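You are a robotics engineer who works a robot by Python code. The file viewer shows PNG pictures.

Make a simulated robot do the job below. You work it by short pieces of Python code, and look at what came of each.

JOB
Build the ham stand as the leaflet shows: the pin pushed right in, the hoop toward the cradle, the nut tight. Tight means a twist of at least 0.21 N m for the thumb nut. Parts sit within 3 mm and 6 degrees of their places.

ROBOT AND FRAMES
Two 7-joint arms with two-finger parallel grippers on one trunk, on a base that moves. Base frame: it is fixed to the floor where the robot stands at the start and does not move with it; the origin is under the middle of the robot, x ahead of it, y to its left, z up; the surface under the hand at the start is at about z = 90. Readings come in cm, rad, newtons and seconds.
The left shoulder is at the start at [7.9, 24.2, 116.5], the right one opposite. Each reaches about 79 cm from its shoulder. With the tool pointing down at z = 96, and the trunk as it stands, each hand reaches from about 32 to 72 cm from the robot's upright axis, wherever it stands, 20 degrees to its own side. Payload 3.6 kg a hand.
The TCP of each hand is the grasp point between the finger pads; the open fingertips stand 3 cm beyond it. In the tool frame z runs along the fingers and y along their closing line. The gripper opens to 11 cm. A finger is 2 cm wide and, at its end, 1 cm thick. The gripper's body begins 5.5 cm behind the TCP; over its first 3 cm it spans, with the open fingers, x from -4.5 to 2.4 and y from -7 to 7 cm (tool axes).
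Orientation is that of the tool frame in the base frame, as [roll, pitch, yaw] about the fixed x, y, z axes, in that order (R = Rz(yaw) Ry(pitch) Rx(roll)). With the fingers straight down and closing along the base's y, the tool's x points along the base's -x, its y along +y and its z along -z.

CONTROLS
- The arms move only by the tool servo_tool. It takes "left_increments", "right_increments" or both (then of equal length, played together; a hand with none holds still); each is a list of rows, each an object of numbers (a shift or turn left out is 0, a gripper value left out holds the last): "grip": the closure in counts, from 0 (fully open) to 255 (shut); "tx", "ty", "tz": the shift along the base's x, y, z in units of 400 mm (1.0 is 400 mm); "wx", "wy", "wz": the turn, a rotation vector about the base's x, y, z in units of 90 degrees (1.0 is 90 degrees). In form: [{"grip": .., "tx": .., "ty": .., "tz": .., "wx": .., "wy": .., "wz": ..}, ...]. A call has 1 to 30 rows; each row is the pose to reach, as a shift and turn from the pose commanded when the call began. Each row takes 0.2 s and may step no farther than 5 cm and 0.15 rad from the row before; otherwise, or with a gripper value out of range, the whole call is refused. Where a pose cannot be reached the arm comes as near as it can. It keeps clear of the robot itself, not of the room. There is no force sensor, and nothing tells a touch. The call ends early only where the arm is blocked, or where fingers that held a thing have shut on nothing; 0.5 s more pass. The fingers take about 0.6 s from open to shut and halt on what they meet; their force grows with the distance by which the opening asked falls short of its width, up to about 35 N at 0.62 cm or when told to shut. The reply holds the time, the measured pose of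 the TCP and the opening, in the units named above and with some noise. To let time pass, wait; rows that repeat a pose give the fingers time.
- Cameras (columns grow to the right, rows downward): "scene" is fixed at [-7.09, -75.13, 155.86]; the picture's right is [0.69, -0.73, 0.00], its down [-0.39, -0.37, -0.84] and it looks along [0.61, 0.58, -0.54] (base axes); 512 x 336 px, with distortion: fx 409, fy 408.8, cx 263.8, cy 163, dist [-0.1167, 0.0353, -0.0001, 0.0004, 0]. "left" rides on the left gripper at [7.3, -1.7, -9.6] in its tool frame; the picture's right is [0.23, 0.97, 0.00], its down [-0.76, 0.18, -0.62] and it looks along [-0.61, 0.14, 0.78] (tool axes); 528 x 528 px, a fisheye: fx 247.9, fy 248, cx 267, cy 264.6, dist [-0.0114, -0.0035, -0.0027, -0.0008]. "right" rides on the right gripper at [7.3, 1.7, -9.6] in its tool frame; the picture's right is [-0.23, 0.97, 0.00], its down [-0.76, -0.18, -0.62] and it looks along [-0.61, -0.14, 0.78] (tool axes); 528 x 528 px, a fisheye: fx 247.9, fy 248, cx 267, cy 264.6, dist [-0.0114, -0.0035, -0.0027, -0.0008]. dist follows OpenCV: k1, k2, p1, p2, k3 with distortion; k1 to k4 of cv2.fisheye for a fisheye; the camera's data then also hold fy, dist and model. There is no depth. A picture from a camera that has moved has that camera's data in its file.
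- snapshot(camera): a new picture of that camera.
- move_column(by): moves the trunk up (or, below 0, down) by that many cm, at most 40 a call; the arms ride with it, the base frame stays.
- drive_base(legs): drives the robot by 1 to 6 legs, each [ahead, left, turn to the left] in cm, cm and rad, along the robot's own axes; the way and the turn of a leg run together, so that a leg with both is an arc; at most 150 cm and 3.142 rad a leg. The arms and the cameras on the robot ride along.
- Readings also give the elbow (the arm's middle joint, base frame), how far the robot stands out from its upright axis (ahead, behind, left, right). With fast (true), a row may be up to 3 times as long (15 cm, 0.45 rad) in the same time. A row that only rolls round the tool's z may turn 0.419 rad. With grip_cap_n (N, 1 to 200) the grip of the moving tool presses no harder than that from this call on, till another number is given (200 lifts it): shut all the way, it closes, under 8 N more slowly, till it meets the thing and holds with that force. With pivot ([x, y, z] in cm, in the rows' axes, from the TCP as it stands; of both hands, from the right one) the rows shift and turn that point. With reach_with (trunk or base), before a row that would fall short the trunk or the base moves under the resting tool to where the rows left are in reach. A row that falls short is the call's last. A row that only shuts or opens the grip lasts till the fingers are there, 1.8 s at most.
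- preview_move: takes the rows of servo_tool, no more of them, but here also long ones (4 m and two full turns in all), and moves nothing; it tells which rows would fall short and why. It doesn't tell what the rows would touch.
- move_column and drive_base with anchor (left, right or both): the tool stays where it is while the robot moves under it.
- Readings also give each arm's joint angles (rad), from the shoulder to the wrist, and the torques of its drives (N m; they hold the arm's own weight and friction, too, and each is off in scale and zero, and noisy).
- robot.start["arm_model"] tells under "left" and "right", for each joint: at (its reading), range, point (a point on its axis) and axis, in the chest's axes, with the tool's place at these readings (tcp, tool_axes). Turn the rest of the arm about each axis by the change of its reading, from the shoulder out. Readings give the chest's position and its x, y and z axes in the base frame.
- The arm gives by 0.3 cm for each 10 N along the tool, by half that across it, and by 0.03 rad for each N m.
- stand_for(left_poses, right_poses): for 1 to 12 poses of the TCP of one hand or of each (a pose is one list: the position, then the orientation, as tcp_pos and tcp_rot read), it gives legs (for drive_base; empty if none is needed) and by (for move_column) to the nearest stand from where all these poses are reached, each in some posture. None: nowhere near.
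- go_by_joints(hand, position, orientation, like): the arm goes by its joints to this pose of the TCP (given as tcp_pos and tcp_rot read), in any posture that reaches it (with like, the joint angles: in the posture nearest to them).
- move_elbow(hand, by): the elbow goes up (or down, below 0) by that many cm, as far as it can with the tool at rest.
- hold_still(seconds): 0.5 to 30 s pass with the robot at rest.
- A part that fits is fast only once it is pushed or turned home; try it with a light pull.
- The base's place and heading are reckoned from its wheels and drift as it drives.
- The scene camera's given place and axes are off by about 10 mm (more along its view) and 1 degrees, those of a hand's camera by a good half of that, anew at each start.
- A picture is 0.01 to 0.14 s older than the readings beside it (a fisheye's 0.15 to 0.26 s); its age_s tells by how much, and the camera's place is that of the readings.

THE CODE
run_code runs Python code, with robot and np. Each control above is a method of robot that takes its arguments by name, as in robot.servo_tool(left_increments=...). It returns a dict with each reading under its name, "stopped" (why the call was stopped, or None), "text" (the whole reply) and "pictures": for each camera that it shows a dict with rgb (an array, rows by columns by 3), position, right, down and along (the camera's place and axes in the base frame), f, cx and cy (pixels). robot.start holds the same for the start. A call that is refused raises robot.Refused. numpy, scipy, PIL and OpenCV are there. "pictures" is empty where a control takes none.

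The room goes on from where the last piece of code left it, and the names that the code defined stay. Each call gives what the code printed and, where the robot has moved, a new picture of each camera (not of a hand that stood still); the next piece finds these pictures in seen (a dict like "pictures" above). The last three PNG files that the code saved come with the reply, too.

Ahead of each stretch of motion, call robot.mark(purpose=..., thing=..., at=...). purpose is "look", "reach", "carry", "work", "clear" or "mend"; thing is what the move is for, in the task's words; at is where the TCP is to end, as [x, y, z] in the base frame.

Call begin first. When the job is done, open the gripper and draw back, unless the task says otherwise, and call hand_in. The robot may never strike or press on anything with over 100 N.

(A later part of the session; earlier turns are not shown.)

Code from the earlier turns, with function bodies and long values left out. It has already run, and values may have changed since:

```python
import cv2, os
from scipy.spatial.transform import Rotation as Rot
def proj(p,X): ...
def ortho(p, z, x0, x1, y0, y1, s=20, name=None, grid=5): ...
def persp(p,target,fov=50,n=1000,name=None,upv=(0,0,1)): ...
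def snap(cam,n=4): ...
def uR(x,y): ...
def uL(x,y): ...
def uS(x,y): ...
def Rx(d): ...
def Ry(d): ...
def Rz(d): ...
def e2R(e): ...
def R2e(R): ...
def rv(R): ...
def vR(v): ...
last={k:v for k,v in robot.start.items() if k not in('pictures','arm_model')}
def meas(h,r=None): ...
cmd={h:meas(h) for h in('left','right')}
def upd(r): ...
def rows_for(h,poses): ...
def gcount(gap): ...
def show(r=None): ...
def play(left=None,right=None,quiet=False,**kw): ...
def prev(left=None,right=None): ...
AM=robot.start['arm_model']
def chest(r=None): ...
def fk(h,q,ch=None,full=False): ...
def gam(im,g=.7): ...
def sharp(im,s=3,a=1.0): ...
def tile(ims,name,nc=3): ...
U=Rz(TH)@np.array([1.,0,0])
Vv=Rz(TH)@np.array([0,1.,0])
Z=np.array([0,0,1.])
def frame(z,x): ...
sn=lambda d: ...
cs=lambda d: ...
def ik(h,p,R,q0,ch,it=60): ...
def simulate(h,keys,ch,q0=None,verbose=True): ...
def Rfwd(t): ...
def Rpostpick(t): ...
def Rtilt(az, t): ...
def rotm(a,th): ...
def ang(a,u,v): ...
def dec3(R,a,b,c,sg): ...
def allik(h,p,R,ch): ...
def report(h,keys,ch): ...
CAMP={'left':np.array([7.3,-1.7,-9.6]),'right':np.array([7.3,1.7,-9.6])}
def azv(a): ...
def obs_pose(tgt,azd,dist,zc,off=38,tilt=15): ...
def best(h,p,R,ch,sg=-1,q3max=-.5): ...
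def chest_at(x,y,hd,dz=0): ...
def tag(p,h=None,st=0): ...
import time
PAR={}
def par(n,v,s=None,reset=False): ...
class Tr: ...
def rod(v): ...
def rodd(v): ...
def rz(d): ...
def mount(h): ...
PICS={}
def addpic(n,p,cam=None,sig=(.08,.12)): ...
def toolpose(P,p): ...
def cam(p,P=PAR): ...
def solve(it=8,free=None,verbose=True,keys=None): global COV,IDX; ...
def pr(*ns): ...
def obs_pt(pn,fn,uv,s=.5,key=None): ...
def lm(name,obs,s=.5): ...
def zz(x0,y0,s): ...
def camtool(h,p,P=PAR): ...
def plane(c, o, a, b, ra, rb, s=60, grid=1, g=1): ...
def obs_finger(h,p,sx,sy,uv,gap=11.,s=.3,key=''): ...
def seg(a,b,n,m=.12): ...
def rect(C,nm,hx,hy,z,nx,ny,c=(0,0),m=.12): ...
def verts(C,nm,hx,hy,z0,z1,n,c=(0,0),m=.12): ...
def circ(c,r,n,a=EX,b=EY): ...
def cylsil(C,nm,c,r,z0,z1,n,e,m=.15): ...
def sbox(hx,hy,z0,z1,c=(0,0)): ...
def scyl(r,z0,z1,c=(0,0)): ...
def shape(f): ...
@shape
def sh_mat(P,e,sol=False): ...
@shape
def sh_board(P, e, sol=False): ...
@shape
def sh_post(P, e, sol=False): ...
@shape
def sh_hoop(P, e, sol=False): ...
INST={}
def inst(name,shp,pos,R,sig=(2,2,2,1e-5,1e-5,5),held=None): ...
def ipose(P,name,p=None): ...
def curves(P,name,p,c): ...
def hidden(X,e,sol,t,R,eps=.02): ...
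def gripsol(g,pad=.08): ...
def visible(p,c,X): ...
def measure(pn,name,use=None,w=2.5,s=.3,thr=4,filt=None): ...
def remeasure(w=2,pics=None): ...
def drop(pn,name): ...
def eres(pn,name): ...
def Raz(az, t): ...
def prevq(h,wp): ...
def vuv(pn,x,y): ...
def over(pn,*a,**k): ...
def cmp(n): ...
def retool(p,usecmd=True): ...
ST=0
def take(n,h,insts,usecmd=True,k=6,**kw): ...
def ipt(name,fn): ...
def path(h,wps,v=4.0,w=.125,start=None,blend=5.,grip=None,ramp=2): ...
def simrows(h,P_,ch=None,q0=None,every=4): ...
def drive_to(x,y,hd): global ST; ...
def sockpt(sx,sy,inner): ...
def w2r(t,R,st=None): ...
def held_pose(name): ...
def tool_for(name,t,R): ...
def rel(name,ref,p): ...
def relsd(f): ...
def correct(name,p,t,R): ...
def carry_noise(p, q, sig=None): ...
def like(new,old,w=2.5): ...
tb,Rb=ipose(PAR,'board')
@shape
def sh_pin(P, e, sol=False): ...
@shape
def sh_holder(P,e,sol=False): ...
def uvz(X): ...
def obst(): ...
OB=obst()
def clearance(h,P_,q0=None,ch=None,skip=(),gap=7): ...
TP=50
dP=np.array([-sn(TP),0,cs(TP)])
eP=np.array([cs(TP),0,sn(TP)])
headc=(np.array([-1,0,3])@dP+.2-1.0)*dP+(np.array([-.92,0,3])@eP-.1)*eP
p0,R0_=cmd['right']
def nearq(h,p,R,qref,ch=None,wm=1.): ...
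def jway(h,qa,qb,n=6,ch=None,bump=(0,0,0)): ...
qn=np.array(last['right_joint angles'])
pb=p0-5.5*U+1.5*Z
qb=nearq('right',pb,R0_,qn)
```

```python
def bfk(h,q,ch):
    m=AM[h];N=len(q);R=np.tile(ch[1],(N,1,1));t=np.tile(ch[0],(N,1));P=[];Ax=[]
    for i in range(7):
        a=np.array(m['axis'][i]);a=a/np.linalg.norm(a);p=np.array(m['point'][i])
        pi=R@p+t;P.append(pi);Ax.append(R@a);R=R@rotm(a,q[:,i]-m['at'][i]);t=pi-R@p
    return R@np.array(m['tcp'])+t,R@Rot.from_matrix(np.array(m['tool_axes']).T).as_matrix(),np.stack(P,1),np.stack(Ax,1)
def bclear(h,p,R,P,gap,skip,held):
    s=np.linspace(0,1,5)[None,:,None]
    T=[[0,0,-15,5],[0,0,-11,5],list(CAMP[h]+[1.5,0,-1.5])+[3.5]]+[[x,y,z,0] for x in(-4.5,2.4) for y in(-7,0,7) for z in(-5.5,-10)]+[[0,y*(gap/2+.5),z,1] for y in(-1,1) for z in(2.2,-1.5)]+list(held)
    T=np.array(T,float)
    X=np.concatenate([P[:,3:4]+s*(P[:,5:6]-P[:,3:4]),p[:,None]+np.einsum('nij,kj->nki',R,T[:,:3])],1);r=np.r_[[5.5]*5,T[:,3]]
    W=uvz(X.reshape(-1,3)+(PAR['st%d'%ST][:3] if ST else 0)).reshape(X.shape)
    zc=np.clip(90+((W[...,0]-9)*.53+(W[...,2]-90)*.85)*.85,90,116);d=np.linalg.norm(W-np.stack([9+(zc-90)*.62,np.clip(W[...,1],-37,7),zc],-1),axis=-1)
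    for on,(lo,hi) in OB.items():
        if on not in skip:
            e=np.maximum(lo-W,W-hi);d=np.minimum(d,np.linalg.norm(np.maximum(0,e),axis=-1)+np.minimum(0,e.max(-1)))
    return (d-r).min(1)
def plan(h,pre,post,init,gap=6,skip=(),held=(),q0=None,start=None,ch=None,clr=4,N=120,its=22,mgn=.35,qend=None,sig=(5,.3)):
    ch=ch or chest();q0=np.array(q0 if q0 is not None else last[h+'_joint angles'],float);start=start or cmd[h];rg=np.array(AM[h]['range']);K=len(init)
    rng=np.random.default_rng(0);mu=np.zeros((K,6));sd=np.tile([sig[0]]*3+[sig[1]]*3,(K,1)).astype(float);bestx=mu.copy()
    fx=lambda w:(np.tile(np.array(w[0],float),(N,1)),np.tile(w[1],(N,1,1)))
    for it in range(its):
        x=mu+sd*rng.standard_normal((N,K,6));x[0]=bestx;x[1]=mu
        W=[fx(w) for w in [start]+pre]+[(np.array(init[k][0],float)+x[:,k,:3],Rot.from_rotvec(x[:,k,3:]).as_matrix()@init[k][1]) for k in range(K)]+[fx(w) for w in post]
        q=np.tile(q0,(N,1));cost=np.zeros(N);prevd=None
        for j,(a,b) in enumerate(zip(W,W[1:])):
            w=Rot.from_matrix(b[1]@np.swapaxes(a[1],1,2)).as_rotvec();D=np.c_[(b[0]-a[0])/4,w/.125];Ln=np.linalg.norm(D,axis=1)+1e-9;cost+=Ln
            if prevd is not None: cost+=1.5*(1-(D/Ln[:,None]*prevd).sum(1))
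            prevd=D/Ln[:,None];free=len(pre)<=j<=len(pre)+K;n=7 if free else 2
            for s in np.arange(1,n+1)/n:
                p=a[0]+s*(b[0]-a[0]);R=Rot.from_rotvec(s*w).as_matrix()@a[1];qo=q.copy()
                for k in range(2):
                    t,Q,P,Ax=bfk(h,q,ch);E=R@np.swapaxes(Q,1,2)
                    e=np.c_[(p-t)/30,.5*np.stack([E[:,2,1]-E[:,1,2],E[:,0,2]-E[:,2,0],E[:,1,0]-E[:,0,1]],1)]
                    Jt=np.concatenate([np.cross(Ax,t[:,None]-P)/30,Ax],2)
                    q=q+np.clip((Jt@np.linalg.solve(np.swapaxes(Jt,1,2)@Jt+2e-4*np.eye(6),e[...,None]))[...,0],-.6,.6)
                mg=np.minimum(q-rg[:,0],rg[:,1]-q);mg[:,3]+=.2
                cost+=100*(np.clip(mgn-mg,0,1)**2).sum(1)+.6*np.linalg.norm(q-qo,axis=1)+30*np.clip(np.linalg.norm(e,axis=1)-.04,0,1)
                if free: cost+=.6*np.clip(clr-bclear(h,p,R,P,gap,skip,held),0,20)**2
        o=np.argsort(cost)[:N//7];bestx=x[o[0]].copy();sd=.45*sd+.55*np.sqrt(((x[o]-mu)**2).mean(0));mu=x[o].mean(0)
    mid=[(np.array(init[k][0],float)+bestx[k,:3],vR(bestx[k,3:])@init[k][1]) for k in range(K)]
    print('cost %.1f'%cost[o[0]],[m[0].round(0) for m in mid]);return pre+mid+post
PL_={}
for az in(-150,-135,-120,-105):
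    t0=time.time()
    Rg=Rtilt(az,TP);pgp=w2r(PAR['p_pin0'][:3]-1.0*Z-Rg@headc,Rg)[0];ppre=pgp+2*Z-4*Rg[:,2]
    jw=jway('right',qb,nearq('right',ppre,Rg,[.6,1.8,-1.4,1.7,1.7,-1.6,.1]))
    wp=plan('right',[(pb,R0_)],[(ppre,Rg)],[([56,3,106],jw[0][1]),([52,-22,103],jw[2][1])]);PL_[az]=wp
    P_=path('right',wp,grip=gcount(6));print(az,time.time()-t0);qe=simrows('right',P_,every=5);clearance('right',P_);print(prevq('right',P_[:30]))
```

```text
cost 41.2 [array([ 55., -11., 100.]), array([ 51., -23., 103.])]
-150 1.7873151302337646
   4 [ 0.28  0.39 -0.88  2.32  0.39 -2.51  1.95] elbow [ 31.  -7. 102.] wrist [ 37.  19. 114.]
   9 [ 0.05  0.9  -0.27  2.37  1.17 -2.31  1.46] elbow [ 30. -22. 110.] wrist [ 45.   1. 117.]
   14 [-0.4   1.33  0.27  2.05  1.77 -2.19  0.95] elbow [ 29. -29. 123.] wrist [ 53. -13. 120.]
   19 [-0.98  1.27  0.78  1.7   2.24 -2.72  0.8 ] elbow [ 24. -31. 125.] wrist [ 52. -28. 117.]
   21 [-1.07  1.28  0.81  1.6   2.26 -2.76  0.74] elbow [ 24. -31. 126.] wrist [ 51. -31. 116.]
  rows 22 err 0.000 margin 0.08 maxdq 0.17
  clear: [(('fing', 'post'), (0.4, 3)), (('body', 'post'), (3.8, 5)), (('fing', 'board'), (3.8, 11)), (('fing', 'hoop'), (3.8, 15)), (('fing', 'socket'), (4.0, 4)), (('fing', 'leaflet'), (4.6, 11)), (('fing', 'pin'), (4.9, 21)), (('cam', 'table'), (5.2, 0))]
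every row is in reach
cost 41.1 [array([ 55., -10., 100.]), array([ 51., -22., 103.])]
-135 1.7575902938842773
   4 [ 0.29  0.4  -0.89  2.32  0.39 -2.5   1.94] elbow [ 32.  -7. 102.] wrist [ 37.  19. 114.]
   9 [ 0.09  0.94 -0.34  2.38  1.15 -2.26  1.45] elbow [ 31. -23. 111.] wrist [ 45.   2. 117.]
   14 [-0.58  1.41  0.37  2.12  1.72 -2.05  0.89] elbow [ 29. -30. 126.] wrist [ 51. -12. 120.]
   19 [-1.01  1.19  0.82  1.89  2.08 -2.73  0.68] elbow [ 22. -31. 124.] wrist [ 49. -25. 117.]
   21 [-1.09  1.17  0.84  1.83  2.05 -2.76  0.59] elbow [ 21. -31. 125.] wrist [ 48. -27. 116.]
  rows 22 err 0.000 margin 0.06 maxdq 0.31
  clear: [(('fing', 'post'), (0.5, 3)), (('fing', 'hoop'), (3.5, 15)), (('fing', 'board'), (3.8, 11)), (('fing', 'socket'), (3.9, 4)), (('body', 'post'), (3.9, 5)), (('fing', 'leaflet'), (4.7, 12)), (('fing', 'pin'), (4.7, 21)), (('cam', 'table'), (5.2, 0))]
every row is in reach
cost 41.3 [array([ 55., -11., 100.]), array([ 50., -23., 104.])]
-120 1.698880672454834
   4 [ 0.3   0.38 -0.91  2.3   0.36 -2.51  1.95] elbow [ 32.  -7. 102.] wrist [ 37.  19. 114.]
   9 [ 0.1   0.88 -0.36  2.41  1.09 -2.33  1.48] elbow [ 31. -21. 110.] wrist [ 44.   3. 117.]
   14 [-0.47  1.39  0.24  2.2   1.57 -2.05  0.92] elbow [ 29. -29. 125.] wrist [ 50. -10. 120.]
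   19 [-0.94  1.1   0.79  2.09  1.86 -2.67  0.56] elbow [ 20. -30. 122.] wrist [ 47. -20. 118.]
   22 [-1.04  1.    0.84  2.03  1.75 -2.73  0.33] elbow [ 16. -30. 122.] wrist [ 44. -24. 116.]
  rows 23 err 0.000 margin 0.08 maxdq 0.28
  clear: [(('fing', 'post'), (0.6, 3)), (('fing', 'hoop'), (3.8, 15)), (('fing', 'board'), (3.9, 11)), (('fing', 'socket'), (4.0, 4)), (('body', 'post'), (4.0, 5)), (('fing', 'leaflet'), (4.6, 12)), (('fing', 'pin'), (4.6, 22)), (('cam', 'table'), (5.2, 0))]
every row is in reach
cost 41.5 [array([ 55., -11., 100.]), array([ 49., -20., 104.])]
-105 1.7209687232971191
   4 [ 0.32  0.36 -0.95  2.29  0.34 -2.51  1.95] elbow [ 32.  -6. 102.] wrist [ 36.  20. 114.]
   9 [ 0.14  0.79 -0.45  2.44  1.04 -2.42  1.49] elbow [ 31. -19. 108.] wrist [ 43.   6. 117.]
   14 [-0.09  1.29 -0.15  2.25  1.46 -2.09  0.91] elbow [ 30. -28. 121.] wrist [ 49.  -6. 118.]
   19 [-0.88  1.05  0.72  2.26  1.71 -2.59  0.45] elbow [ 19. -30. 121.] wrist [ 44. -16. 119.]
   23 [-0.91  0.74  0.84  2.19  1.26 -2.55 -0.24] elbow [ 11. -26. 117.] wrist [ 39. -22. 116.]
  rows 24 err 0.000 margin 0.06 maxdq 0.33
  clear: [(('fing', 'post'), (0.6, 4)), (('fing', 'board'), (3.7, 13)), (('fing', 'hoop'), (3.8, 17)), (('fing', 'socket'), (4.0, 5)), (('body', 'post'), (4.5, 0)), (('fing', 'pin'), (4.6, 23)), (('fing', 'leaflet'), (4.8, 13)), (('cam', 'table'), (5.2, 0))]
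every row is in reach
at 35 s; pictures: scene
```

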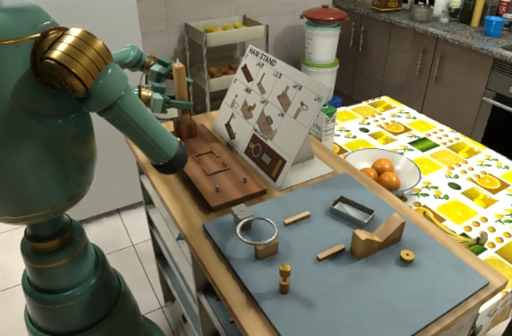

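```python
def ik(h,p,R,q0,ch,it=60):
    q=np.array(q0,float);rg=np.array(AM[h]['range']);mid=rg.mean(1);hf=(rg[:,1]-rg[:,0])/2
    for i in range(it):
        t,Q,P,Ax=fk(h,q,ch,True)
        e=np.r_[(p-t)/30,rv(R@Q.T)]
        if np.linalg.norm(e)<1e-3:break
        J=np.r_[np.cross(Ax,t-P).T/30,Ax.T]
        dq=J.T@np.linalg.solve(J@J.T+1e-4*np.eye(6),e)
        dq*=min(1,.08/(np.abs(dq).max()+1e-9))
        q=np.clip(q+dq,rg[:,0],rg[:,1])
    return q,np.linalg.norm(e),(hf-np.abs(q-mid)).min(),P
pb=p0-7*U+1.5*Z
for az in(-150,-135,-120):
    Rg=Rtilt(az,TP);pgp=w2r(PAR['p_pin0'][:3]-1.0*Z-Rg@headc,Rg)[0];ppre=pgp+2*Z-4*Rg[:,2]
    wp=plan('right',[(pb,R0_)],[(ppre,Rg)],PL_[az][1:3],clr=5,gap=6);PL_[az]=wp
    P_=path('right',wp,grip=gcount(6),blend=3);print(az);qe=simrows('right',P_,every=5);clearance('right',P_,gap=6);print(prevq('right',P_[:30]))
    Rin=Rfwd(TP);pin_pre=w2r(tb+2.7*Z-(2.65+5+1+1.5)*U-Rin@headc,Rin)[0]
    held=[list(headc+k*dP)+[.8] for k in(0,3,6)]
    wb=plan('right',[(pgp,Rg),(pgp+5*Z,Rg)],[(pin_pre+3*Z-1*U,Rin),(pin_pre,Rin)],[(w[0]+3*Z,w[1]) for w in wp[2:0:-1]],q0=qe,start=(ppre,Rg),gap=2,held=held,skip=['pin'],clr=3.5)
    simrows('right',path('right',wb,start=(ppre,Rg)),q0=qe,every=8)
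```

```text
cost 45.3 [array([ 55., -11., 101.]), array([ 50., -22., 105.])]
-150
   4 [ 0.32  0.36 -0.98  2.3   0.38 -2.59  2.06] elbow [ 32.  -6. 102.] wrist [ 35.  20. 114.]
   9 [ 0.16  0.94 -0.43  2.43  1.15 -2.3   1.57] elbow [ 32. -22. 112.] wrist [ 44.   3. 118.]
   14 [-0.2   1.65 -0.13  2.15  1.71 -1.77  0.98] elbow [ 32. -29. 132.] wrist [ 52. -10. 121.]
   19 [-0.04  1.93 -0.68  1.82  2.1  -1.69  0.41] elbow [ 32. -28. 139.] wrist [ 52. -24. 119.]
   22 [-0.1   1.88 -0.78  1.6   2.17 -1.78  0.22] elbow [ 32. -28. 138.] wrist [ 51. -31. 116.]
  rows 23 err 0.001 margin 0.05 maxdq 0.25
  clear: [(('fing', 'post'), (0.5, 0)), (('fing', 'socket'), (4.4, 4)), (('body', 'post'), (4.6, 0)), (('fing', 'board'), (4.6, 12)), (('fing', 'pin'), (4.7, 22)), (('fing', 'leaflet'), (4.8, 12)), (('cam', 'table'), (5.2, 0)), (('upper', 'table'), (5.2, 3))]
every row is in reach
cost 53.3 [array([ 52., -26., 111.]), array([ 55.,  -3., 103.])]
   7 [ 0.12  2.11 -0.78  2.01  1.86 -1.4   0.34] elbow [ 30. -26. 145.] wrist [ 50. -22. 124.]
   15 [ 0.08  1.6  -0.54  2.48  0.97 -1.82  1.49] elbow [ 32. -29. 130.] wrist [ 43.  -5. 119.]
   23 [ 0.13  0.27 -0.77  2.31  0.37 -2.56  1.82] elbow [ 26.  -5. 100.] wrist [ 36.  19. 114.]
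   28 [ 0.14 -0.   -0.88  2.04  0.26 -2.43  2.07] elbow [ 24.   4. 100.] wrist [ 34.  28. 111.]
  rows 29 err 0.001 margin 0.03 maxdq 0.21
cost 45.0 [array([ 55., -10., 101.]), array([ 49., -22., 105.])]
-135
   4 [ 0.32  0.35 -0.98  2.3   0.38 -2.59  2.05] elbow [ 32.  -5. 102.] wrist [ 35.  21. 114.]
   9 [ 0.17  0.93 -0.46  2.44  1.15 -2.32  1.57] elbow [ 32. -22. 111.] wrist [ 43.   4. 118.]
   14 [-0.17  1.59 -0.14  2.19  1.65 -1.83  0.93] elbow [ 32. -29. 130.] wrist [ 51.  -9. 121.]
   19 [-0.03  1.98 -0.72  1.97  1.91 -1.6   0.36] elbow [ 32. -27. 141.] wrist [ 50. -21. 119.]
   22 [-0.07  1.96 -0.86  1.83  1.92 -1.61  0.18] elbow [ 32. -27. 140.] wrist [ 48. -27. 116.]
  rows 23 err 0.001 margin 0.05 maxdq 0.21
  clear: [(('fing', 'post'), (0.5, 0)), (('fing', 'socket'), (4.5, 4)), (('fing', 'board'), (4.5, 12)), (('fing', 'pin'), (4.5, 22)), (('body', 'post'), (4.6, 0)), (('fing', 'leaflet'), (4.9, 12)), (('fing', 'hoop'), (5.1, 16)), (('cam', 'table'), (5.2, 0))]
every row is in reach
cost 52.2 [array([ 52., -29., 111.]), array([ 55.,  -5., 103.])]
   7 [ 0.08  2.12 -0.79  2.1   1.59 -1.39  0.48] elbow [ 30. -26. 145.] wrist [ 48. -20. 123.]
   15 [ 0.01  1.48 -0.57  2.47  0.81 -2.1   1.6 ] elbow [ 31. -29. 126.] wrist [ 41.  -4. 116.]
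   23 [ 0.11  0.25 -0.78  2.3   0.29 -2.58  1.8 ] elbow [ 26.  -4. 100.] wrist [ 36.  19. 113.]
   28 [ 0.13 -0.02 -0.87  2.04  0.23 -2.4   2.03] elbow [ 24.   4. 100.] wrist [ 34.  28. 111.]
  rows 29 err 0.001 margin 0.05 maxdq 0.19
cost 45.1 [array([ 55., -10., 101.]), array([ 49., -20., 105.])]
-120
   4 [ 0.34  0.34 -1.02  2.28  0.35 -2.59  2.06] elbow [ 32.  -5. 102.] wrist [ 35.  21. 114.]
   9 [ 0.24  0.87 -0.59  2.47  1.07 -2.38  1.61] elbow [ 33. -20. 110.] wrist [ 42.   6. 118.]
   14 [ 0.1   1.39 -0.36  2.24  1.49 -1.94  0.9 ] elbow [ 32. -28. 124.] wrist [ 49.  -6. 119.]
   19 [ 0.05  1.98 -0.74  2.16  1.7  -1.54  0.38] elbow [ 31. -27. 141.] wrist [ 47. -17. 120.]
   23 [-0.02  2.02 -0.98  2.03  1.63 -1.51  0.18] elbow [ 31. -27. 142.] wrist [ 44. -24. 116.]
  rows 24 err 0.001 margin 0.04 maxdq 0.18
  clear: [(('fing', 'post'), (0.5, 0)), (('fing', 'socket'), (4.2, 5)), (('fing', 'pin'), (4.4, 23)), (('body', 'post'), (4.6, 0)), (('fing', 'board'), (4.6, 13)), (('fing', 'hoop'), (4.9, 17)), (('fing', 'leaflet'), (5.1, 13)), (('cam', 'table'), (5.2, 0))]
every row is in reach
cost 52.8 [array([ 53., -27., 112.]), array([ 56.,  -3., 103.])]
   7 [ 0.15  2.13 -0.76  2.14  1.61 -1.38  0.19] elbow [ 29. -26. 146.] wrist [ 48. -19. 125.]
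   15 [ 0.06  1.37 -0.52  2.47  0.86 -2.08  1.34] elbow [ 32. -28. 123.] wrist [ 42.  -2. 117.]
   23 [ 0.11  0.11 -0.78  2.25  0.29 -2.57  1.78] elbow [24. -0. 99.] wrist [ 35.  22. 114.]
   27 [ 0.12 -0.02 -0.86  2.04  0.21 -2.39  2.01] elbow [23.  4. 99.] wrist [ 34.  28. 111.]
  rows 28 err 0.001 margin 0.04 maxdq 0.21
at 35 s; pictures: scene
```

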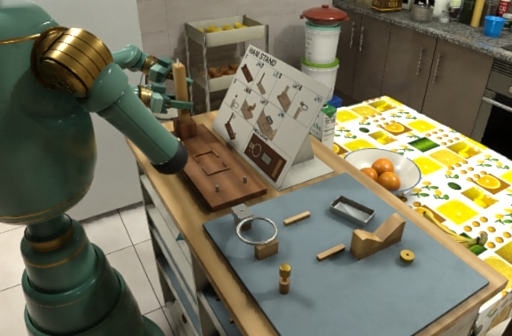

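```python
az=-135;Rg=Rtilt(az,TP);wp=PL_[az];ppre=wp[-1][0]
robot.mark(purpose='work',thing='post',at=p0.tolist())
r=play(right=[(p0-.15*Z,R0_,255),(p0-.3*Z,R0_,255)])
R13=take('R13','right',['board','postH'],False);L13=take('L13','left',['board','postH']);L13['with']='R13'
robot.mark(purpose='clear',thing='post',at=pb.tolist())
g=gcount(6.5)
r=play(right=[(p0+.1*Z,R0_,g),(p0+.15*Z,R0_,g)]+path('right',[(pb,R0_)],start=(p0+.15*Z,R0_),grip=g,ramp=1))
R14=take('R14','right',['board']);L14=take('L14','left',['board'])
if not r['stopped']:
    robot.mark(purpose='reach',thing='pin',at=(ppre-2*Z+4*Rg[:,2]).tolist())
    r=play(right=path('right',wp[1:],grip=gcount(5.5),blend=4))
    R15=take('R15','right',['mat','pin0','holder','hoop0'],k=8)
    tile([over('R15',PAR['p_pin0'][:3]-2*Z,50,750,upv=U),over('L14',tb+8*Z,60,750)],'a.png',2)
```

```text
t 36.0 stopped None base [9.86, 22.32, 0.28] chest [12.13, 22.86, 130.55]
left [ 66.72  34.08 104.91] err [-0.108 -0.089  0.334] rerr [-0.06 -0.05  0.39] gap 0.0 
   q [0.913, 0.229, -0.901, 1.161, 1.936, -0.86, -0.824] tau [14.25, -0.66, 5.01, 4.17, 0.49, 0.59, 0.1] elbow [29.57, 57.99, 111.67]
right [ 56.57  22.16 103.85] err [-0.029 -0.063  0.465] rerr [-0.04 -0.48  0.1 ] gap 3.95 
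   q [0.529, 0.271, -1.122, 1.957, 0.175, -2.41, 2.264] tau [5.84, -1.64, 2.64, 4.1, 0.82, 0.1, 0.03] elbow [37.07, -1.42, 103.59]
t 37.5 stopped None base [9.86, 22.32, 0.28] chest [12.16, 22.94, 130.64]
left [ 66.95  34.25 104.84] err [0.122 0.081 0.264] rerr [-0.09 -0.1   0.38] gap 0.0 
   q [0.915, 0.229, -0.902, 1.162, 1.936, -0.86, -0.824] tau [13.97, -0.77, 5.25, 3.76, 0.49, 0.66, 0.03] elbow [29.57, 57.99, 111.67]
right [ 50.    23.75 105.05] err [ 0.169 -0.261 -0.135] rerr [-0.35 -0.16  0.21] gap 6.47 
   q [0.37, 0.134, -1.134, 2.049, 0.031, -2.546, 2.211] tau [8.21, -3.81, 2.47, 6.32, -0.7, -0.6, 0.13] elbow [31.24, 1.72, 101.11]
t 42.5 stopped None base [9.85, 22.32, 0.28] chest [12.14, 22.92, 130.62]
left [ 66.9   34.2  104.83] err [0.072 0.031 0.254] rerr [-0.09 -0.1   0.38] gap 0.0 
   q [0.913, 0.23, -0.902, 1.164, 1.934, -0.859, -0.822] tau [13.9, -1.09, 5.22, 3.66, 0.49, 0.68, 0.06] elbow [29.53, 58.15, 111.67]
right [ 37.73 -37.51 103.77] err [-0.051  0.014  0.097] rerr [ 0.39 -0.15 -0.02] gap 5.45 
   q [-1.033, 1.141, 0.826, 1.826, 2.091, -2.84, 0.635] tau [1.78, 5.82, 6.25, 2.53, -0.39, -0.63, 0.11] elbow [20.2, -30.47, 123.55]
at 42 s; pictures: scene, right, a.png
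```

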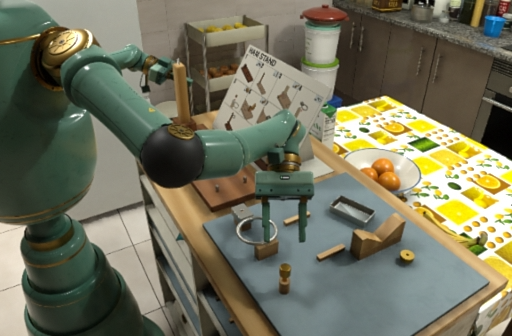

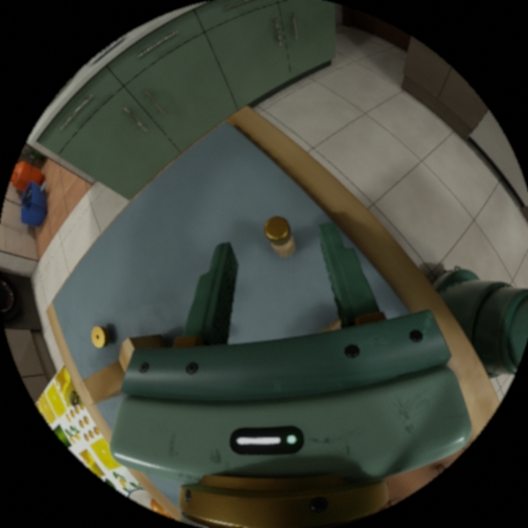

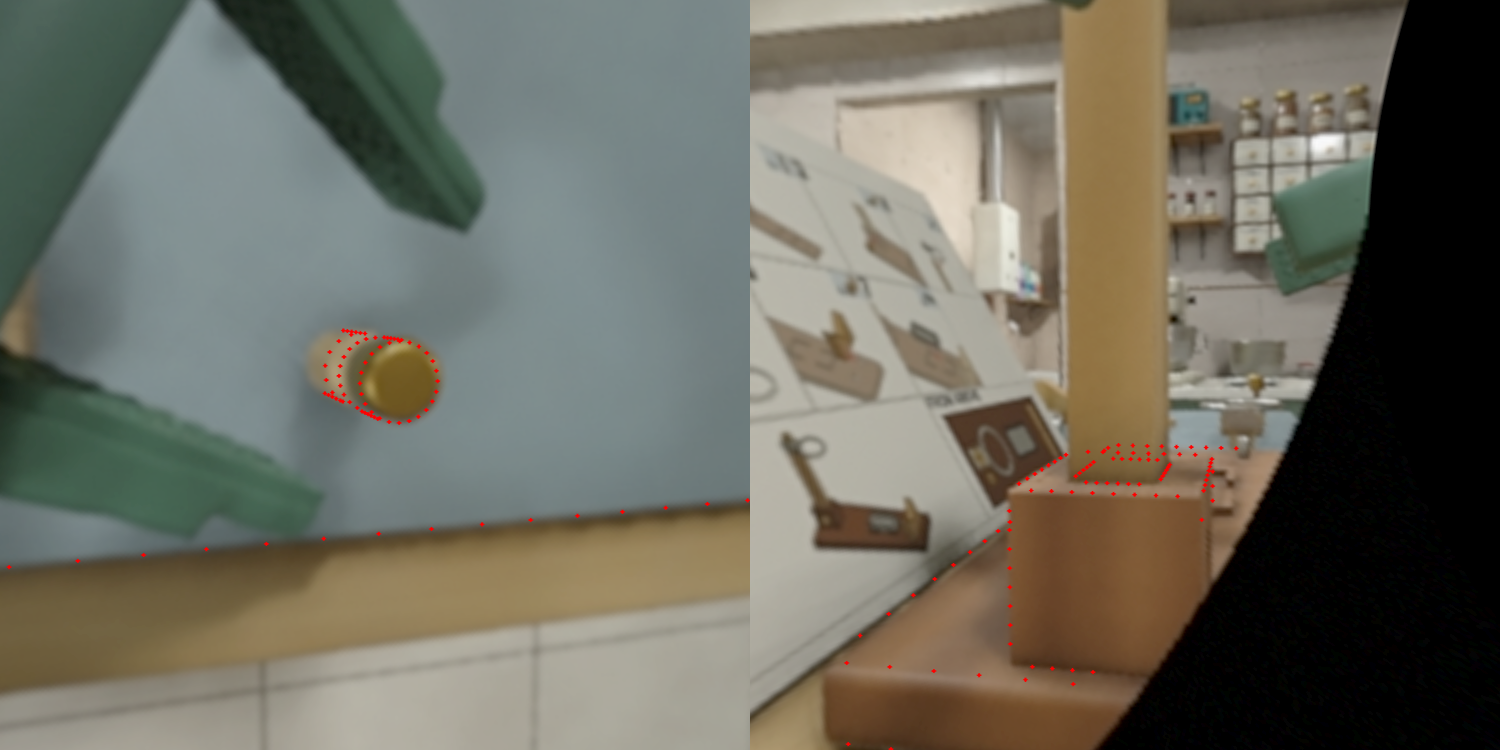

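```python
measure('R15','pin0','top|h',w=2,s=.4);measure('R15','holder','h',w=2,s=.4)
over('R15',PAR['x_nut'],30,500,upv=U);a=over('R15',PAR['x_nut'],30,500,upv=U);Vn=R15['V']
solve(6);pr('st1','p_pin0','n_R15','d_pin');eres('R15','pin0')
q,mg,d,E=allik('right',*cmd['right'],chest());k=(q[:,5]<0);print(np.c_[q[k],mg[k],E[k]].round(2))
inst('pinH','pin',headc-dP*1.0,frame(-dP,eP),sig=(.15,.05,.15,.5,2,.5),held='tool')
Rpin=Rg@INST['pinH']['R']
pgp,Rgc=correct('pinH',R15,PAR['p_pin0'][:3],Rpin);print(pgp,np.degrees(rv(Rgc@Rg.T)))
print(prevq('right',[(pgp,Rgc),(pgp+5*Z,Rgc)]))
tile([a],'a.png',1)
```

```text
its 6 step 0.002
st1 [-0.458 -0.457 -0.154  0.04   0.365 -0.058] +- [0.123 0.14  0.104 0.107 0.107 0.135]
p_pin0 [ 33.893 -41.408  97.733  -0.486  -0.069   0.   ] +- [0.056 0.052 0.083 0.72  0.789 0.   ]
n_R15 [ 0.023  0.046  0.06   0.053  0.024 -0.008] +- [0.099 0.095 0.102 0.263 0.251 0.279]
d_pin [1.023 1.987 0.45  5.   ] +- [0.008 0.399 0.05  0.6  ]
R15 pin0 top:0.06(21) ha:0.24(6) hb:-0.49(4)
[[  0.16   0.34   0.99   1.82   0.26  -2.69  -0.85   0.17  28.43 -10.9  102.27]
 [  0.22   0.31   1.03   1.82   0.08  -2.55  -1.01   0.31  29.75  -9.53 102.16]
 [  0.28   0.28   1.07   1.82  -0.08  -2.43  -1.15   0.43  31.11  -8.19 102.2 ]
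 [  0.34   0.25   1.11   1.82  -0.22  -2.32  -1.27   0.55  32.5   -6.9  102.39]
 [  0.4    0.22   1.15   1.82  -0.35  -2.21  -1.37   0.62  33.91  -5.68 102.74]
 [  0.46   0.19   1.2    1.82  -0.47  -2.11  -1.46   0.59  35.34  -4.52 103.24]
 [  0.53   0.17   1.24   1.82  -0.57  -2.01  -1.54   0.57  36.77  -3.44 103.89]
 [  0.59   0.15   1.29   1.82  -0.68  -1.91  -1.61   0.55  38.19  -2.44 104.68]
 [  0.66   0.13   1.34   1.82  -0.77  -1.81  -1.68   0.53  39.59  -1.54 105.61]
 [  0.72   0.12   1.39   1.82  -0.86  -1.72  -1.73   0.52  40.96  -0.74 106.66]
 [  0.79   0.11   1.43   1.82  -0.95  -1.62  -1.79   0.51  42.28  -0.04 107.84]
 [  0.85   0.1    1.48   1.82  -1.04  -1.53  -1.83   0.5   43.56   0.55 109.13]
 [  0.92   0.1    1.53   1.82  -1.12  -1.44  -1.87   0.5   44.77   1.02 110.52]
 [  0.99   0.1    1.58   1.82  -1.2   -1.35  -1.9    0.5   45.92   1.37 112.  ]
 [  1.05   0.1    1.63   1.82  -1.28  -1.27  -1.93   0.5   46.98   1.6  113.57]
 [  1.12   0.1    1.68   1.82  -1.37  -1.18  -1.95   0.51  47.96   1.7  115.2 ]
 [  1.19   0.11   1.73   1.82  -1.45  -1.09  -1.97   0.51  48.84   1.68 116.89]
 [  1.25   0.13   1.78   1.82  -1.54  -1.01  -1.97   0.53  49.62   1.54 118.62]
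 [  1.32   0.14   1.83   1.82  -1.63  -0.93  -1.97   0.54  50.29   1.27 120.38]
 [  1.38   0.16   1.88   1.82  -1.73  -0.85  -1.96   0.56  50.85   0.89 122.16]
 [  1.45   0.18   1.92   1.82  -1.84  -0.77  -1.94   0.58  51.3    0.38 123.94]
 [  1.51   0.21   1.97   1.82  -1.96  -0.7   -1.9    0.6   51.62  -0.24 125.72]
 [  1.57   0.23   2.01   1.82  -2.09  -0.63  -1.84   0.55  51.82  -0.97 127.46]
 [  1.63   0.26   2.05   1.82  -2.24  -0.57  -1.76   0.51  51.9   -1.8  129.17]
 [  1.69   0.29   2.09   1.82  -2.42  -0.52  -1.65   0.44  51.85  -2.74 130.84]
 [  1.75   0.33   2.13   1.82  -2.62  -0.48  -1.51   0.25  51.68  -3.76 132.43]
 [  1.81   0.36   2.17   1.82  -2.83  -0.45  -1.34   0.03  51.39  -4.87 133.96]
 [  1.99   0.48   2.27   1.82   2.81  -0.49  -0.79   0.05  49.79  -8.59 137.97]
 [  2.04   0.53   2.3    1.82   2.64  -0.53  -0.63   0.22  49.04  -9.94 139.08]
 [  2.1    0.57   2.32   1.82   2.5   -0.58  -0.5    0.24  48.18 -11.32 140.07]
 [  2.16   0.62   2.35   1.82   2.39  -0.65  -0.39   0.22  47.22 -12.73 140.93]
 [  2.22   0.67   2.37   1.82   2.3   -0.72  -0.3    0.2   46.18 -14.16 141.64]
 [  2.28   0.71   2.39   1.82   2.22  -0.79  -0.23   0.18  45.05 -15.59 142.21]
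 [  2.34   0.76   2.4    1.82   2.16  -0.87  -0.16   0.16  43.86 -17.01 142.64]
 [  2.4    0.81   2.41   1.82   2.11  -0.95  -0.1    0.15  42.59 -18.41 142.91]
 [  2.47   0.86   2.42   1.82   2.07  -1.03  -0.06   0.14  41.28 -19.78 143.02]
 [  2.54   0.91   2.43   1.82   2.03  -1.12  -0.01   0.14  39.92 -21.12 142.98]
 [  2.61   0.96   2.42   1.82   2.01  -1.2    0.03   0.14  38.53 -22.4  142.78]
 [  2.69   1.01   2.41   1.82   1.98  -1.29   0.06   0.15  37.11 -23.63 142.44]
 [  2.78   1.06   2.39   1.82   1.96  -1.38   0.1    0.17  35.69 -24.79 141.94]
 [  2.87   1.11   2.36   1.82   1.94  -1.47   0.13   0.09  34.26 -25.87 141.29]
 [ -1.1    1.18   0.85   1.82   2.04  -2.73   0.57   0.05  20.73 -30.58 124.8 ]
 [ -0.98   2.52  -0.8    1.82   2.39  -0.65  -0.39   0.04  47.22 -12.73 140.93]
 [ -0.92   2.48  -0.77   1.82   2.3   -0.72  -0.3    0.09  46.18 -14.16 141.64]
 [ -0.86   2.43  -0.76   1.82   2.22  -0.79  -0.23   0.14  45.05 -15.59 142.21]
 [ -0.8    2.38  -0.74   1.82   2.16  -0.87  -0.16   0.19  43.86 -17.01 142.64]
 [ -0.74   2.33  -0.73   1.82   2.11  -0.95  -0.1    0.24  42.59 -18.41 142.91]
 [ -0.67   2.28  -0.72   1.82   2.07  -1.03  -0.06   0.29  41.28 -19.78 143.02]
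 [ -0.61   2.23  -0.72   1.82   2.03  -1.12  -0.01   0.34  39.92 -21.12 142.98]
 [ -0.53   2.18  -0.72   1.82   2.01  -1.2    0.03   0.39  38.53 -22.4  142.78]
 [ -0.45   2.13  -0.73   1.82   1.98  -1.29   0.06   0.44  37.11 -23.63 142.44]
 [ -0.36   2.08  -0.75   1.82   1.96  -1.38   0.1    0.48  35.69 -24.79 141.94]
 [ -0.27   2.03  -0.78   1.82   1.94  -1.47   0.13   0.53  34.26 -25.87 141.29]
 [ -0.15   1.99  -0.82   1.82   1.93  -1.56   0.16   0.58  32.84 -26.86 140.5 ]
 [ -0.02   1.94  -0.89   1.82   1.92  -1.65   0.18   0.62  31.44 -27.77 139.57]
 [  0.13   1.9   -0.97   1.82   1.91  -1.74   0.21   0.66  30.07 -28.57 138.52]
 [  0.31   1.87  -1.09   1.82   1.91  -1.84   0.24   0.69  28.74 -29.27 137.34]
 [  0.53   1.84  -1.24   1.82   1.9   -1.93   0.27   0.69  27.47 -29.85 136.05]
 [  0.78   1.83  -1.43   1.82   1.9   -2.03   0.3    0.69  26.26 -30.32 134.66]
 [  1.04   1.82  -1.62   1.82   1.91  -2.13   0.33   0.69  25.11 -30.68 133.18]
 [  1.3    1.83  -1.82   1.82   1.92  -2.24   0.36   0.63  24.05 -30.9  131.61]
 [  1.53   1.86  -1.98   1.82   1.93  -2.35   0.4    0.52  23.07 -31.01 129.98]
 [  1.73   1.89  -2.12   1.82   1.95  -2.46   0.44   0.4   22.19 -30.99 128.29]
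 [  1.9    1.92  -2.22   1.82   1.98  -2.59   0.5    0.28  21.41 -30.85 126.56]
 [  2.04   1.97  -2.29   1.82   2.04  -2.73   0.57   0.13  20.73 -30.58 124.8 ]]
[ 35.589 -39.865  98.865] [-0.334 -0.317  0.047]
every row is in reach
at 42 s; pictures: scene, a.png
```

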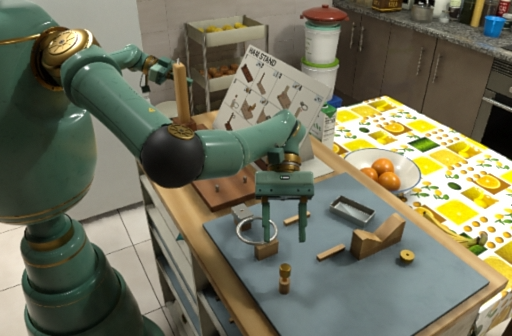

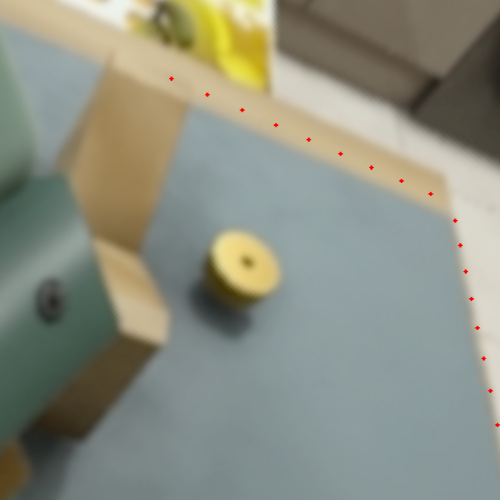

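```python
qn=np.array(last['right_joint angles'])
tb,Rb=ipose(PAR,'board')
def pin_at(u):  # head top u cm before the socket's face
    return tb+PAR['d_shole'][0]*Z-(PAR['d_sock'][0]/2+u)*Rb[:,0],frame(-Rb[:,0],Z*-1)
pin_pre,Rin=w2r(*tool_for('pinH',*pin_at(8.5)));print(pin_pre,np.degrees(rv(Rin@Rfwd(TP).T)))
for az in(-135,-122):
    Rg2=Rtilt(az,TP);pgp,Rgc=correct('pinH',R15,PAR['p_pin0'][:3],Rg2@INST['pinH']['R'])
    q,mg,d,E=allik('right',pgp+5*Z,Rgc,chest());k=(q[:,5]<0)&(q[:,0]<.2)&(q[:,2]>0);print(az,np.c_[q[k],mg[k],E[k]].round(2))
    wb=plan('right',[(pgp,Rgc),(pgp+5*Z,Rgc)],[(pin_pre+3*Z-1*U,Rin),(pin_pre,Rin)],[(w[0]+3*Z,w[1]) for w in wp[2:0:-1]],gap=2,held=held,skip=['pin'],clr=3.5,mgn=.25);PL_[az,'b']=wb
    P_=path('right',wb);simrows('right',P_,every=4);print(prevq('right',wb))
```

```text
[45.889 25.1   96.728] [-0.039 -0.365 -0.216]
-135 [[  0.02   0.42   1.02   1.82   0.51  -2.79  -0.7    0.08  25.15 -14.01 102.97]
 [  0.08   0.38   1.05   1.82   0.31  -2.64  -0.88   0.22  26.48 -12.7  102.57]
 [  0.14   0.35   1.09   1.82   0.14  -2.52  -1.04   0.34  27.86 -11.42 102.33]
 [ -1.04   1.05   0.88   1.82   1.94  -2.79   0.48   0.08  17.66 -30.   122.81]]
cost 83.6 [array([ 52., -24., 109.]), array([ 53., -13., 105.])]
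   3 [-0.98  1.03  0.87  1.83  1.98 -2.86  0.55] elbow [ 17. -30. 122.] wrist [ 46. -29. 116.]
   7 [-0.86  1.    0.96  1.99  1.96 -2.68  0.76] elbow [ 18. -29. 120.] wrist [ 47. -26. 122.]
   11 [-0.62  0.92  0.9   2.16  1.74 -2.47  0.93] elbow [ 19. -28. 116.] wrist [ 46. -21. 125.]
   15 [-0.41  0.8   0.64  2.36  1.27 -2.23  1.17] elbow [ 20. -25. 111.] wrist [ 44. -13. 123.]
   19 [-0.16  0.55 -0.04  2.51  0.75 -2.44  1.63] elbow [ 22. -16. 104.] wrist [ 41.   2. 117.]
   23 [-0.    0.2  -0.53  2.44  0.46 -2.61  1.82] elbow [ 22.  -4. 100.] wrist [ 37.  15. 116.]
   27 [ 0.11 -0.06 -0.86  2.12  0.25 -2.53  2.03] elbow [ 23.   5. 100.] wrist [ 33.  28. 114.]
   29 [ 0.14 -0.   -0.89  2.03  0.25 -2.42  2.07] elbow [ 24.   4. 100.] wrist [ 34.  28. 111.]
  rows 30 err 0.026 margin 0.00 maxdq 0.20
right hand would fall short: row 5 (row 5: joint 4 at its end (1 is at the shoulder); short by 35.3 cm and 0.349 rad; another posture of the arm reaches the last pose; with reach_with the robot looks for a place from which the rows are in reach)
-122 [[ -0.98   0.91   0.88   1.97   1.61  -2.68   0.14   0.17  14.3  -28.63 120.1 ]
 [ -0.89   0.86   0.87   1.97   1.61  -2.78   0.15   0.08  14.07 -27.84 118.24]
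 [ -0.27   0.47   0.95   1.97   0.85  -2.79  -0.59   0.07  18.3  -17.21 104.59]
 [ -0.2    0.43   0.98   1.97   0.69  -2.7   -0.75   0.16  19.41 -15.81 103.62]
 [ -0.14   0.39   1.     1.97   0.54  -2.61  -0.9    0.26  20.61 -14.39 102.8 ]
 [ -0.08   0.35   1.03   1.97   0.39  -2.52  -1.05   0.35  21.91 -12.99 102.13]
 [ -0.01   0.32   1.06   1.97   0.26  -2.43  -1.18   0.44  23.3  -11.59 101.61]
 [  0.05   0.28   1.1    1.97   0.13  -2.34  -1.3    0.53  24.76 -10.22 101.26]
 [  0.12   0.25   1.13   1.97   0.02  -2.25  -1.42   0.55  26.27  -8.89 101.07]
 [  0.18   0.22   1.17   1.97  -0.09  -2.16  -1.52   0.55  27.84  -7.6  101.04]
 [ -1.07   0.95   0.9    1.97   1.6   -2.59   0.14   0.08  14.67 -29.32 121.97]]
cost 57.8 [array([ 50., -29., 108.]), array([ 53., -13., 105.])]
   3 [-0.74  0.77  0.84  1.96  1.54 -2.86  0.1 ] elbow [ 14. -26. 115.] wrist [ 43. -27. 115.]
   7 [-0.59  0.73  0.9   2.13  1.46 -2.68  0.17] elbow [ 16. -25. 112.] wrist [ 43. -23. 121.]
   11 [-0.44  0.66  0.84  2.27  1.14 -2.3   0.16] elbow [ 17. -22. 109.] wrist [ 43. -19. 122.]
   15 [-0.21  0.47  0.38  2.45  0.7  -2.31  0.64] elbow [ 20. -16. 103.] wrist [ 43.  -7. 119.]
   19 [-0.08  0.14 -0.1   2.49  0.31 -2.41  0.98] elbow [20. -4. 99.] wrist [ 40.   7. 117.]
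   23 [-0.08 -0.1  -0.51  2.36  0.   -2.34  1.32] elbow [ 18.   4. 100.] wrist [ 36.  19. 116.]
   27 [-0.05 -0.21 -0.73  2.06 -0.17 -2.13  1.64] elbow [ 17.   8. 100.] wrist [ 34.  28. 112.]
   28 [-0.05 -0.18 -0.72  2.03 -0.16 -2.09  1.66] elbow [ 18.   7. 100.] wrist [ 34.  28. 111.]
  rows 29 err 0.001 margin 0.00 maxdq 0.38
right hand would fall short: row 5 (row 5: the arm would meet the robot's body; short by 9.9 cm and 0.192 rad; another posture of the arm reaches the last pose; with reach_with the robot looks for a place from which the rows are in reach)
at 42 s; pictures: scene
```

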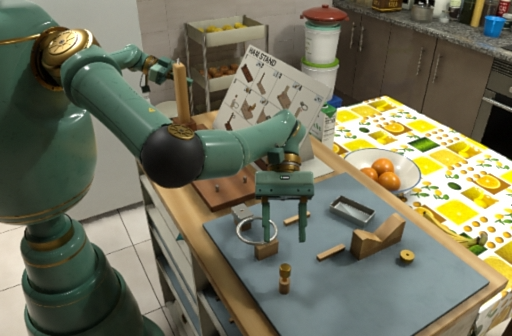

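```python
_bclear=bclear
def bclear(h,p,R,P,gap,skip,held):
    b=np.array(last['robot x, y, heading'][:2])
    return np.minimum(_bclear(h,p,R,P,gap,skip,held),np.minimum(3.5+.3*(np.linalg.norm(P[:,3,:2]-b,axis=1)-26),3.5+1.5*(np.linalg.norm(P[:,5]-P[:,1],axis=1)-28)))
for az,mg_ in((-135,.15),(-128,.15),(-128,.25)):
    Rg2=Rtilt(az,TP);pgp,Rgc=correct('pinH',R15,PAR['p_pin0'][:3],Rg2@INST['pinH']['R'])
    wb=plan('right',[(pgp,Rgc),(pgp+5*Z,Rgc)],[(pin_pre+2*Z-1*Vv,Rin),(pin_pre,Rin)],[(w[0]+3*Z+2*U,w[1]) for w in wp[2:0:-1]],gap=2,held=held,skip=['pin'],clr=3.5,mgn=mg_,its=30);PL_[az,mg_]=wb
    P_=path('right',wb);simrows('right',P_,every=4);print(az,prevq('right',wb))
```

```text
cost 70.4 [array([ 53., -24., 111.]), array([ 58.,   2., 105.])]
   3 [-0.98  1.03  0.88  1.83  1.99 -2.86  0.54] elbow [ 18. -30. 122.] wrist [ 46. -29. 117.]
   7 [-0.81  1.05  1.    1.99  2.09 -2.67  0.62] elbow [ 20. -29. 121.] wrist [ 48. -25. 125.]
   11 [-0.45  1.    0.87  2.12  1.91 -2.39  0.65] elbow [ 23. -28. 117.] wrist [ 48. -21. 129.]
   15 [-0.14  1.08  0.23  2.36  1.51 -2.12  1.06] elbow [ 28. -27. 116.] wrist [ 48.  -7. 125.]
   19 [ 0.31  0.7  -0.48  2.38  1.16 -2.47  1.61] elbow [ 34. -16. 107.] wrist [ 45.   8. 119.]
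   23 [ 0.24  0.2  -0.83  2.24  0.71 -2.72  2.16] elbow [ 29.  -2. 100.] wrist [ 37.  22. 115.]
   26 [ 0.26  0.09 -1.    2.03  0.54 -2.61  2.36] elbow [ 28.   2. 100.] wrist [ 34.  28. 111.]
  rows 27 err 0.000 margin 0.00 maxdq 0.27
-135 every row is in reach
cost 140.4 [array([ 56., -39., 108.]), array([ 54., -20., 105.])]
   3 [-0.89  0.92  0.84  1.91  1.75 -2.86  0.36] elbow [ 16. -28. 119.] wrist [ 44. -28. 116.]
   7 [-0.78  0.89  0.73  2.01  1.07 -2.47  0.27] elbow [ 16. -28. 117.] wrist [ 45. -24. 115.]
   11 [-0.75  1.    0.5   1.96  0.62 -2.25  0.57] elbow [ 19. -28. 118.] wrist [ 46. -21. 111.]
   15 [-0.44  1.07  0.1   1.73  0.23 -2.22  0.95] elbow [ 24. -28. 116.] wrist [ 50. -20. 105.]
   19 [-0.3   0.97 -0.    1.84  0.1  -2.23  1.12] elbow [ 24. -25. 113.] wrist [ 50. -14. 105.]
   23 [-0.28  0.78 -0.05  2.2   0.14 -2.22  1.18] elbow [ 22. -22. 109.] wrist [ 45.  -4. 109.]
   27 [-0.11  0.36 -0.28  2.36  0.09 -2.4   1.24] elbow [ 21. -10. 101.] wrist [ 41.   8. 112.]
   31 [-0.05  0.01 -0.54  2.29 -0.02 -2.38  1.44] elbow [19.  1. 99.] wrist [ 37.  19. 114.]
   35 [-0.02 -0.16 -0.74  2.08 -0.09 -2.18  1.7 ] elbow [ 18.   7. 100.] wrist [ 34.  28. 112.]
   36 [-0.02 -0.15 -0.75  2.03 -0.1  -2.15  1.72] elbow [ 19.   7. 100.] wrist [ 34.  28. 111.]
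  rows 37 err 0.001 margin 0.00 maxdq 0.25
-128 every row is in reach
cost 173.7 [array([ 56., -45., 109.]), array([ 54., -21., 104.])]
   3 [-0.88  0.92  0.84  1.9   1.75 -2.86  0.35] elbow [ 16. -28. 119.] wrist [ 44. -28. 116.]
   7 [-0.78  0.91  0.76  1.94  1.03 -2.39  0.17] elbow [ 17. -28. 117.] wrist [ 45. -26. 115.]
   11 [-0.78  1.05  0.57  1.83  0.58 -2.09  0.44] elbow [ 20. -29. 119.] wrist [ 47. -25. 112.]
   15 [-0.47  1.17  0.15  1.54  0.22 -2.    0.85] elbow [ 25. -28. 119.] wrist [ 51. -26. 107.]
   19 [-0.37  0.96  0.15  1.87  0.17 -2.13  1.  ] elbow [ 23. -26. 113.] wrist [ 50. -16. 108.]
   23 [-0.25  0.67  0.01  2.21  0.15 -2.23  1.11] elbow [ 21. -20. 106.] wrist [ 45.  -3. 110.]
   27 [-0.11  0.27 -0.23  2.36  0.08 -2.39  1.2 ] elbow [ 21.  -8. 100.] wrist [ 41.   8. 113.]
   31 [-0.07 -0.03 -0.51  2.29 -0.04 -2.35  1.41] elbow [19.  2. 99.] wrist [ 37.  19. 114.]
   35 [-0.04 -0.17 -0.73  2.08 -0.12 -2.15  1.66] elbow [ 18.   7. 100.] wrist [ 34.  28. 112.]
   36 [-0.03 -0.17 -0.73  2.03 -0.13 -2.12  1.69] elbow [ 18.   7. 100.] wrist [ 34.  28. 111.]
  rows 37 err 0.001 margin 0.00 maxdq 0.25
-128 every row is in reach
at 42 s; pictures: scene
```

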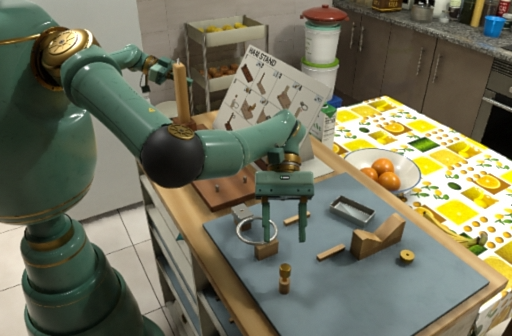

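```python
wb=PL_[-135,.15];pgp,Rgc=wb[0]
robot.mark(purpose='reach',thing='pin',at=pgp.tolist())
r=play(right=path('right',[(pgp,Rgc)],v=2.5,grip=gcount(4.0)))
R16=take('R16','right',['mat','pin0','holder','hoop0']);S16=addpic('S16',snap('scene',8));S16['insts']=['pin0','holder']
measure('R16','pin0','top|h',w=3,s=.4);solve(5);remeasure(1.5,['R16']);solve(5)
def drawfing(im,V,p,col=(255,255,0)):
    a,Q=toolpose(PAR,p)
    for s in(-1,1):
        X=a+np.array([[.92,s*p['gap']/2,-2],[.92,s*p['gap']/2,3],[-.92,s*p['gap']/2,3],[-.92,s*p['gap']/2,-2]])@Q.T
        cv2.polylines(im,[(proj(V,X)*8).astype(np.int32)],False,col,1,cv2.LINE_AA,3)
    return im
a,Q=toolpose(PAR,R16);print('pin top in tool',Q.T@(PAR['p_pin0'][:3]-a),'wanted',PAR['p_pinH'][:3]);pr('n_R16','d_pin')
i1=over('R16',PAR['p_pin0'][:3]-1*Z,35,750,upv=U);i2=over('S16',PAR['p_pin0'][:3]-1*Z,9,750)
tile([drawfing(i1,R16['V'],R16),drawfing(i2,S16['V'],R16)],'a.png',2)
```

```text
t 44.2 stopped None base [9.85, 22.32, 0.28] chest [12.14, 22.91, 130.65]
left [ 66.73  34.14 104.77] err [-0.098 -0.029  0.194] rerr [-0.09 -0.1   0.38] gap 0.0 
   q [0.913, 0.229, -0.902, 1.162, 1.934, -0.859, -0.822] tau [13.78, -1.48, 5.29, 3.63, 0.51, 0.66, 0.07] elbow [29.42, 57.8, 111.71]
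right [ 35.54 -40.    98.9 ] err [-0.049 -0.135  0.035] rerr [ 0.3   0.06 -0.02] gap 3.94 
   q [-0.857, 1.012, 0.663, 1.721, 1.676, -2.601, 0.312] tau [0.92, 6.86, 6.37, 3.0, -0.39, -0.76, 0.08] elbow [18.36, -28.89, 119.72]
its 5 step 0.0273
its 5 step 0.0697
pin top in tool [0.386 0.089 1.904] wanted [0.348 0.    1.806]
n_R16 [ 0.053  0.066  0.078  0.026  0.005 -0.002] +- [0.076 0.075 0.094 0.276 0.273 0.28 ]
d_pin [1.016 2.001 0.45  5.   ] +- [0.008 0.397 0.05  0.6  ]
at 44 s; pictures: scene, right, a.png
```

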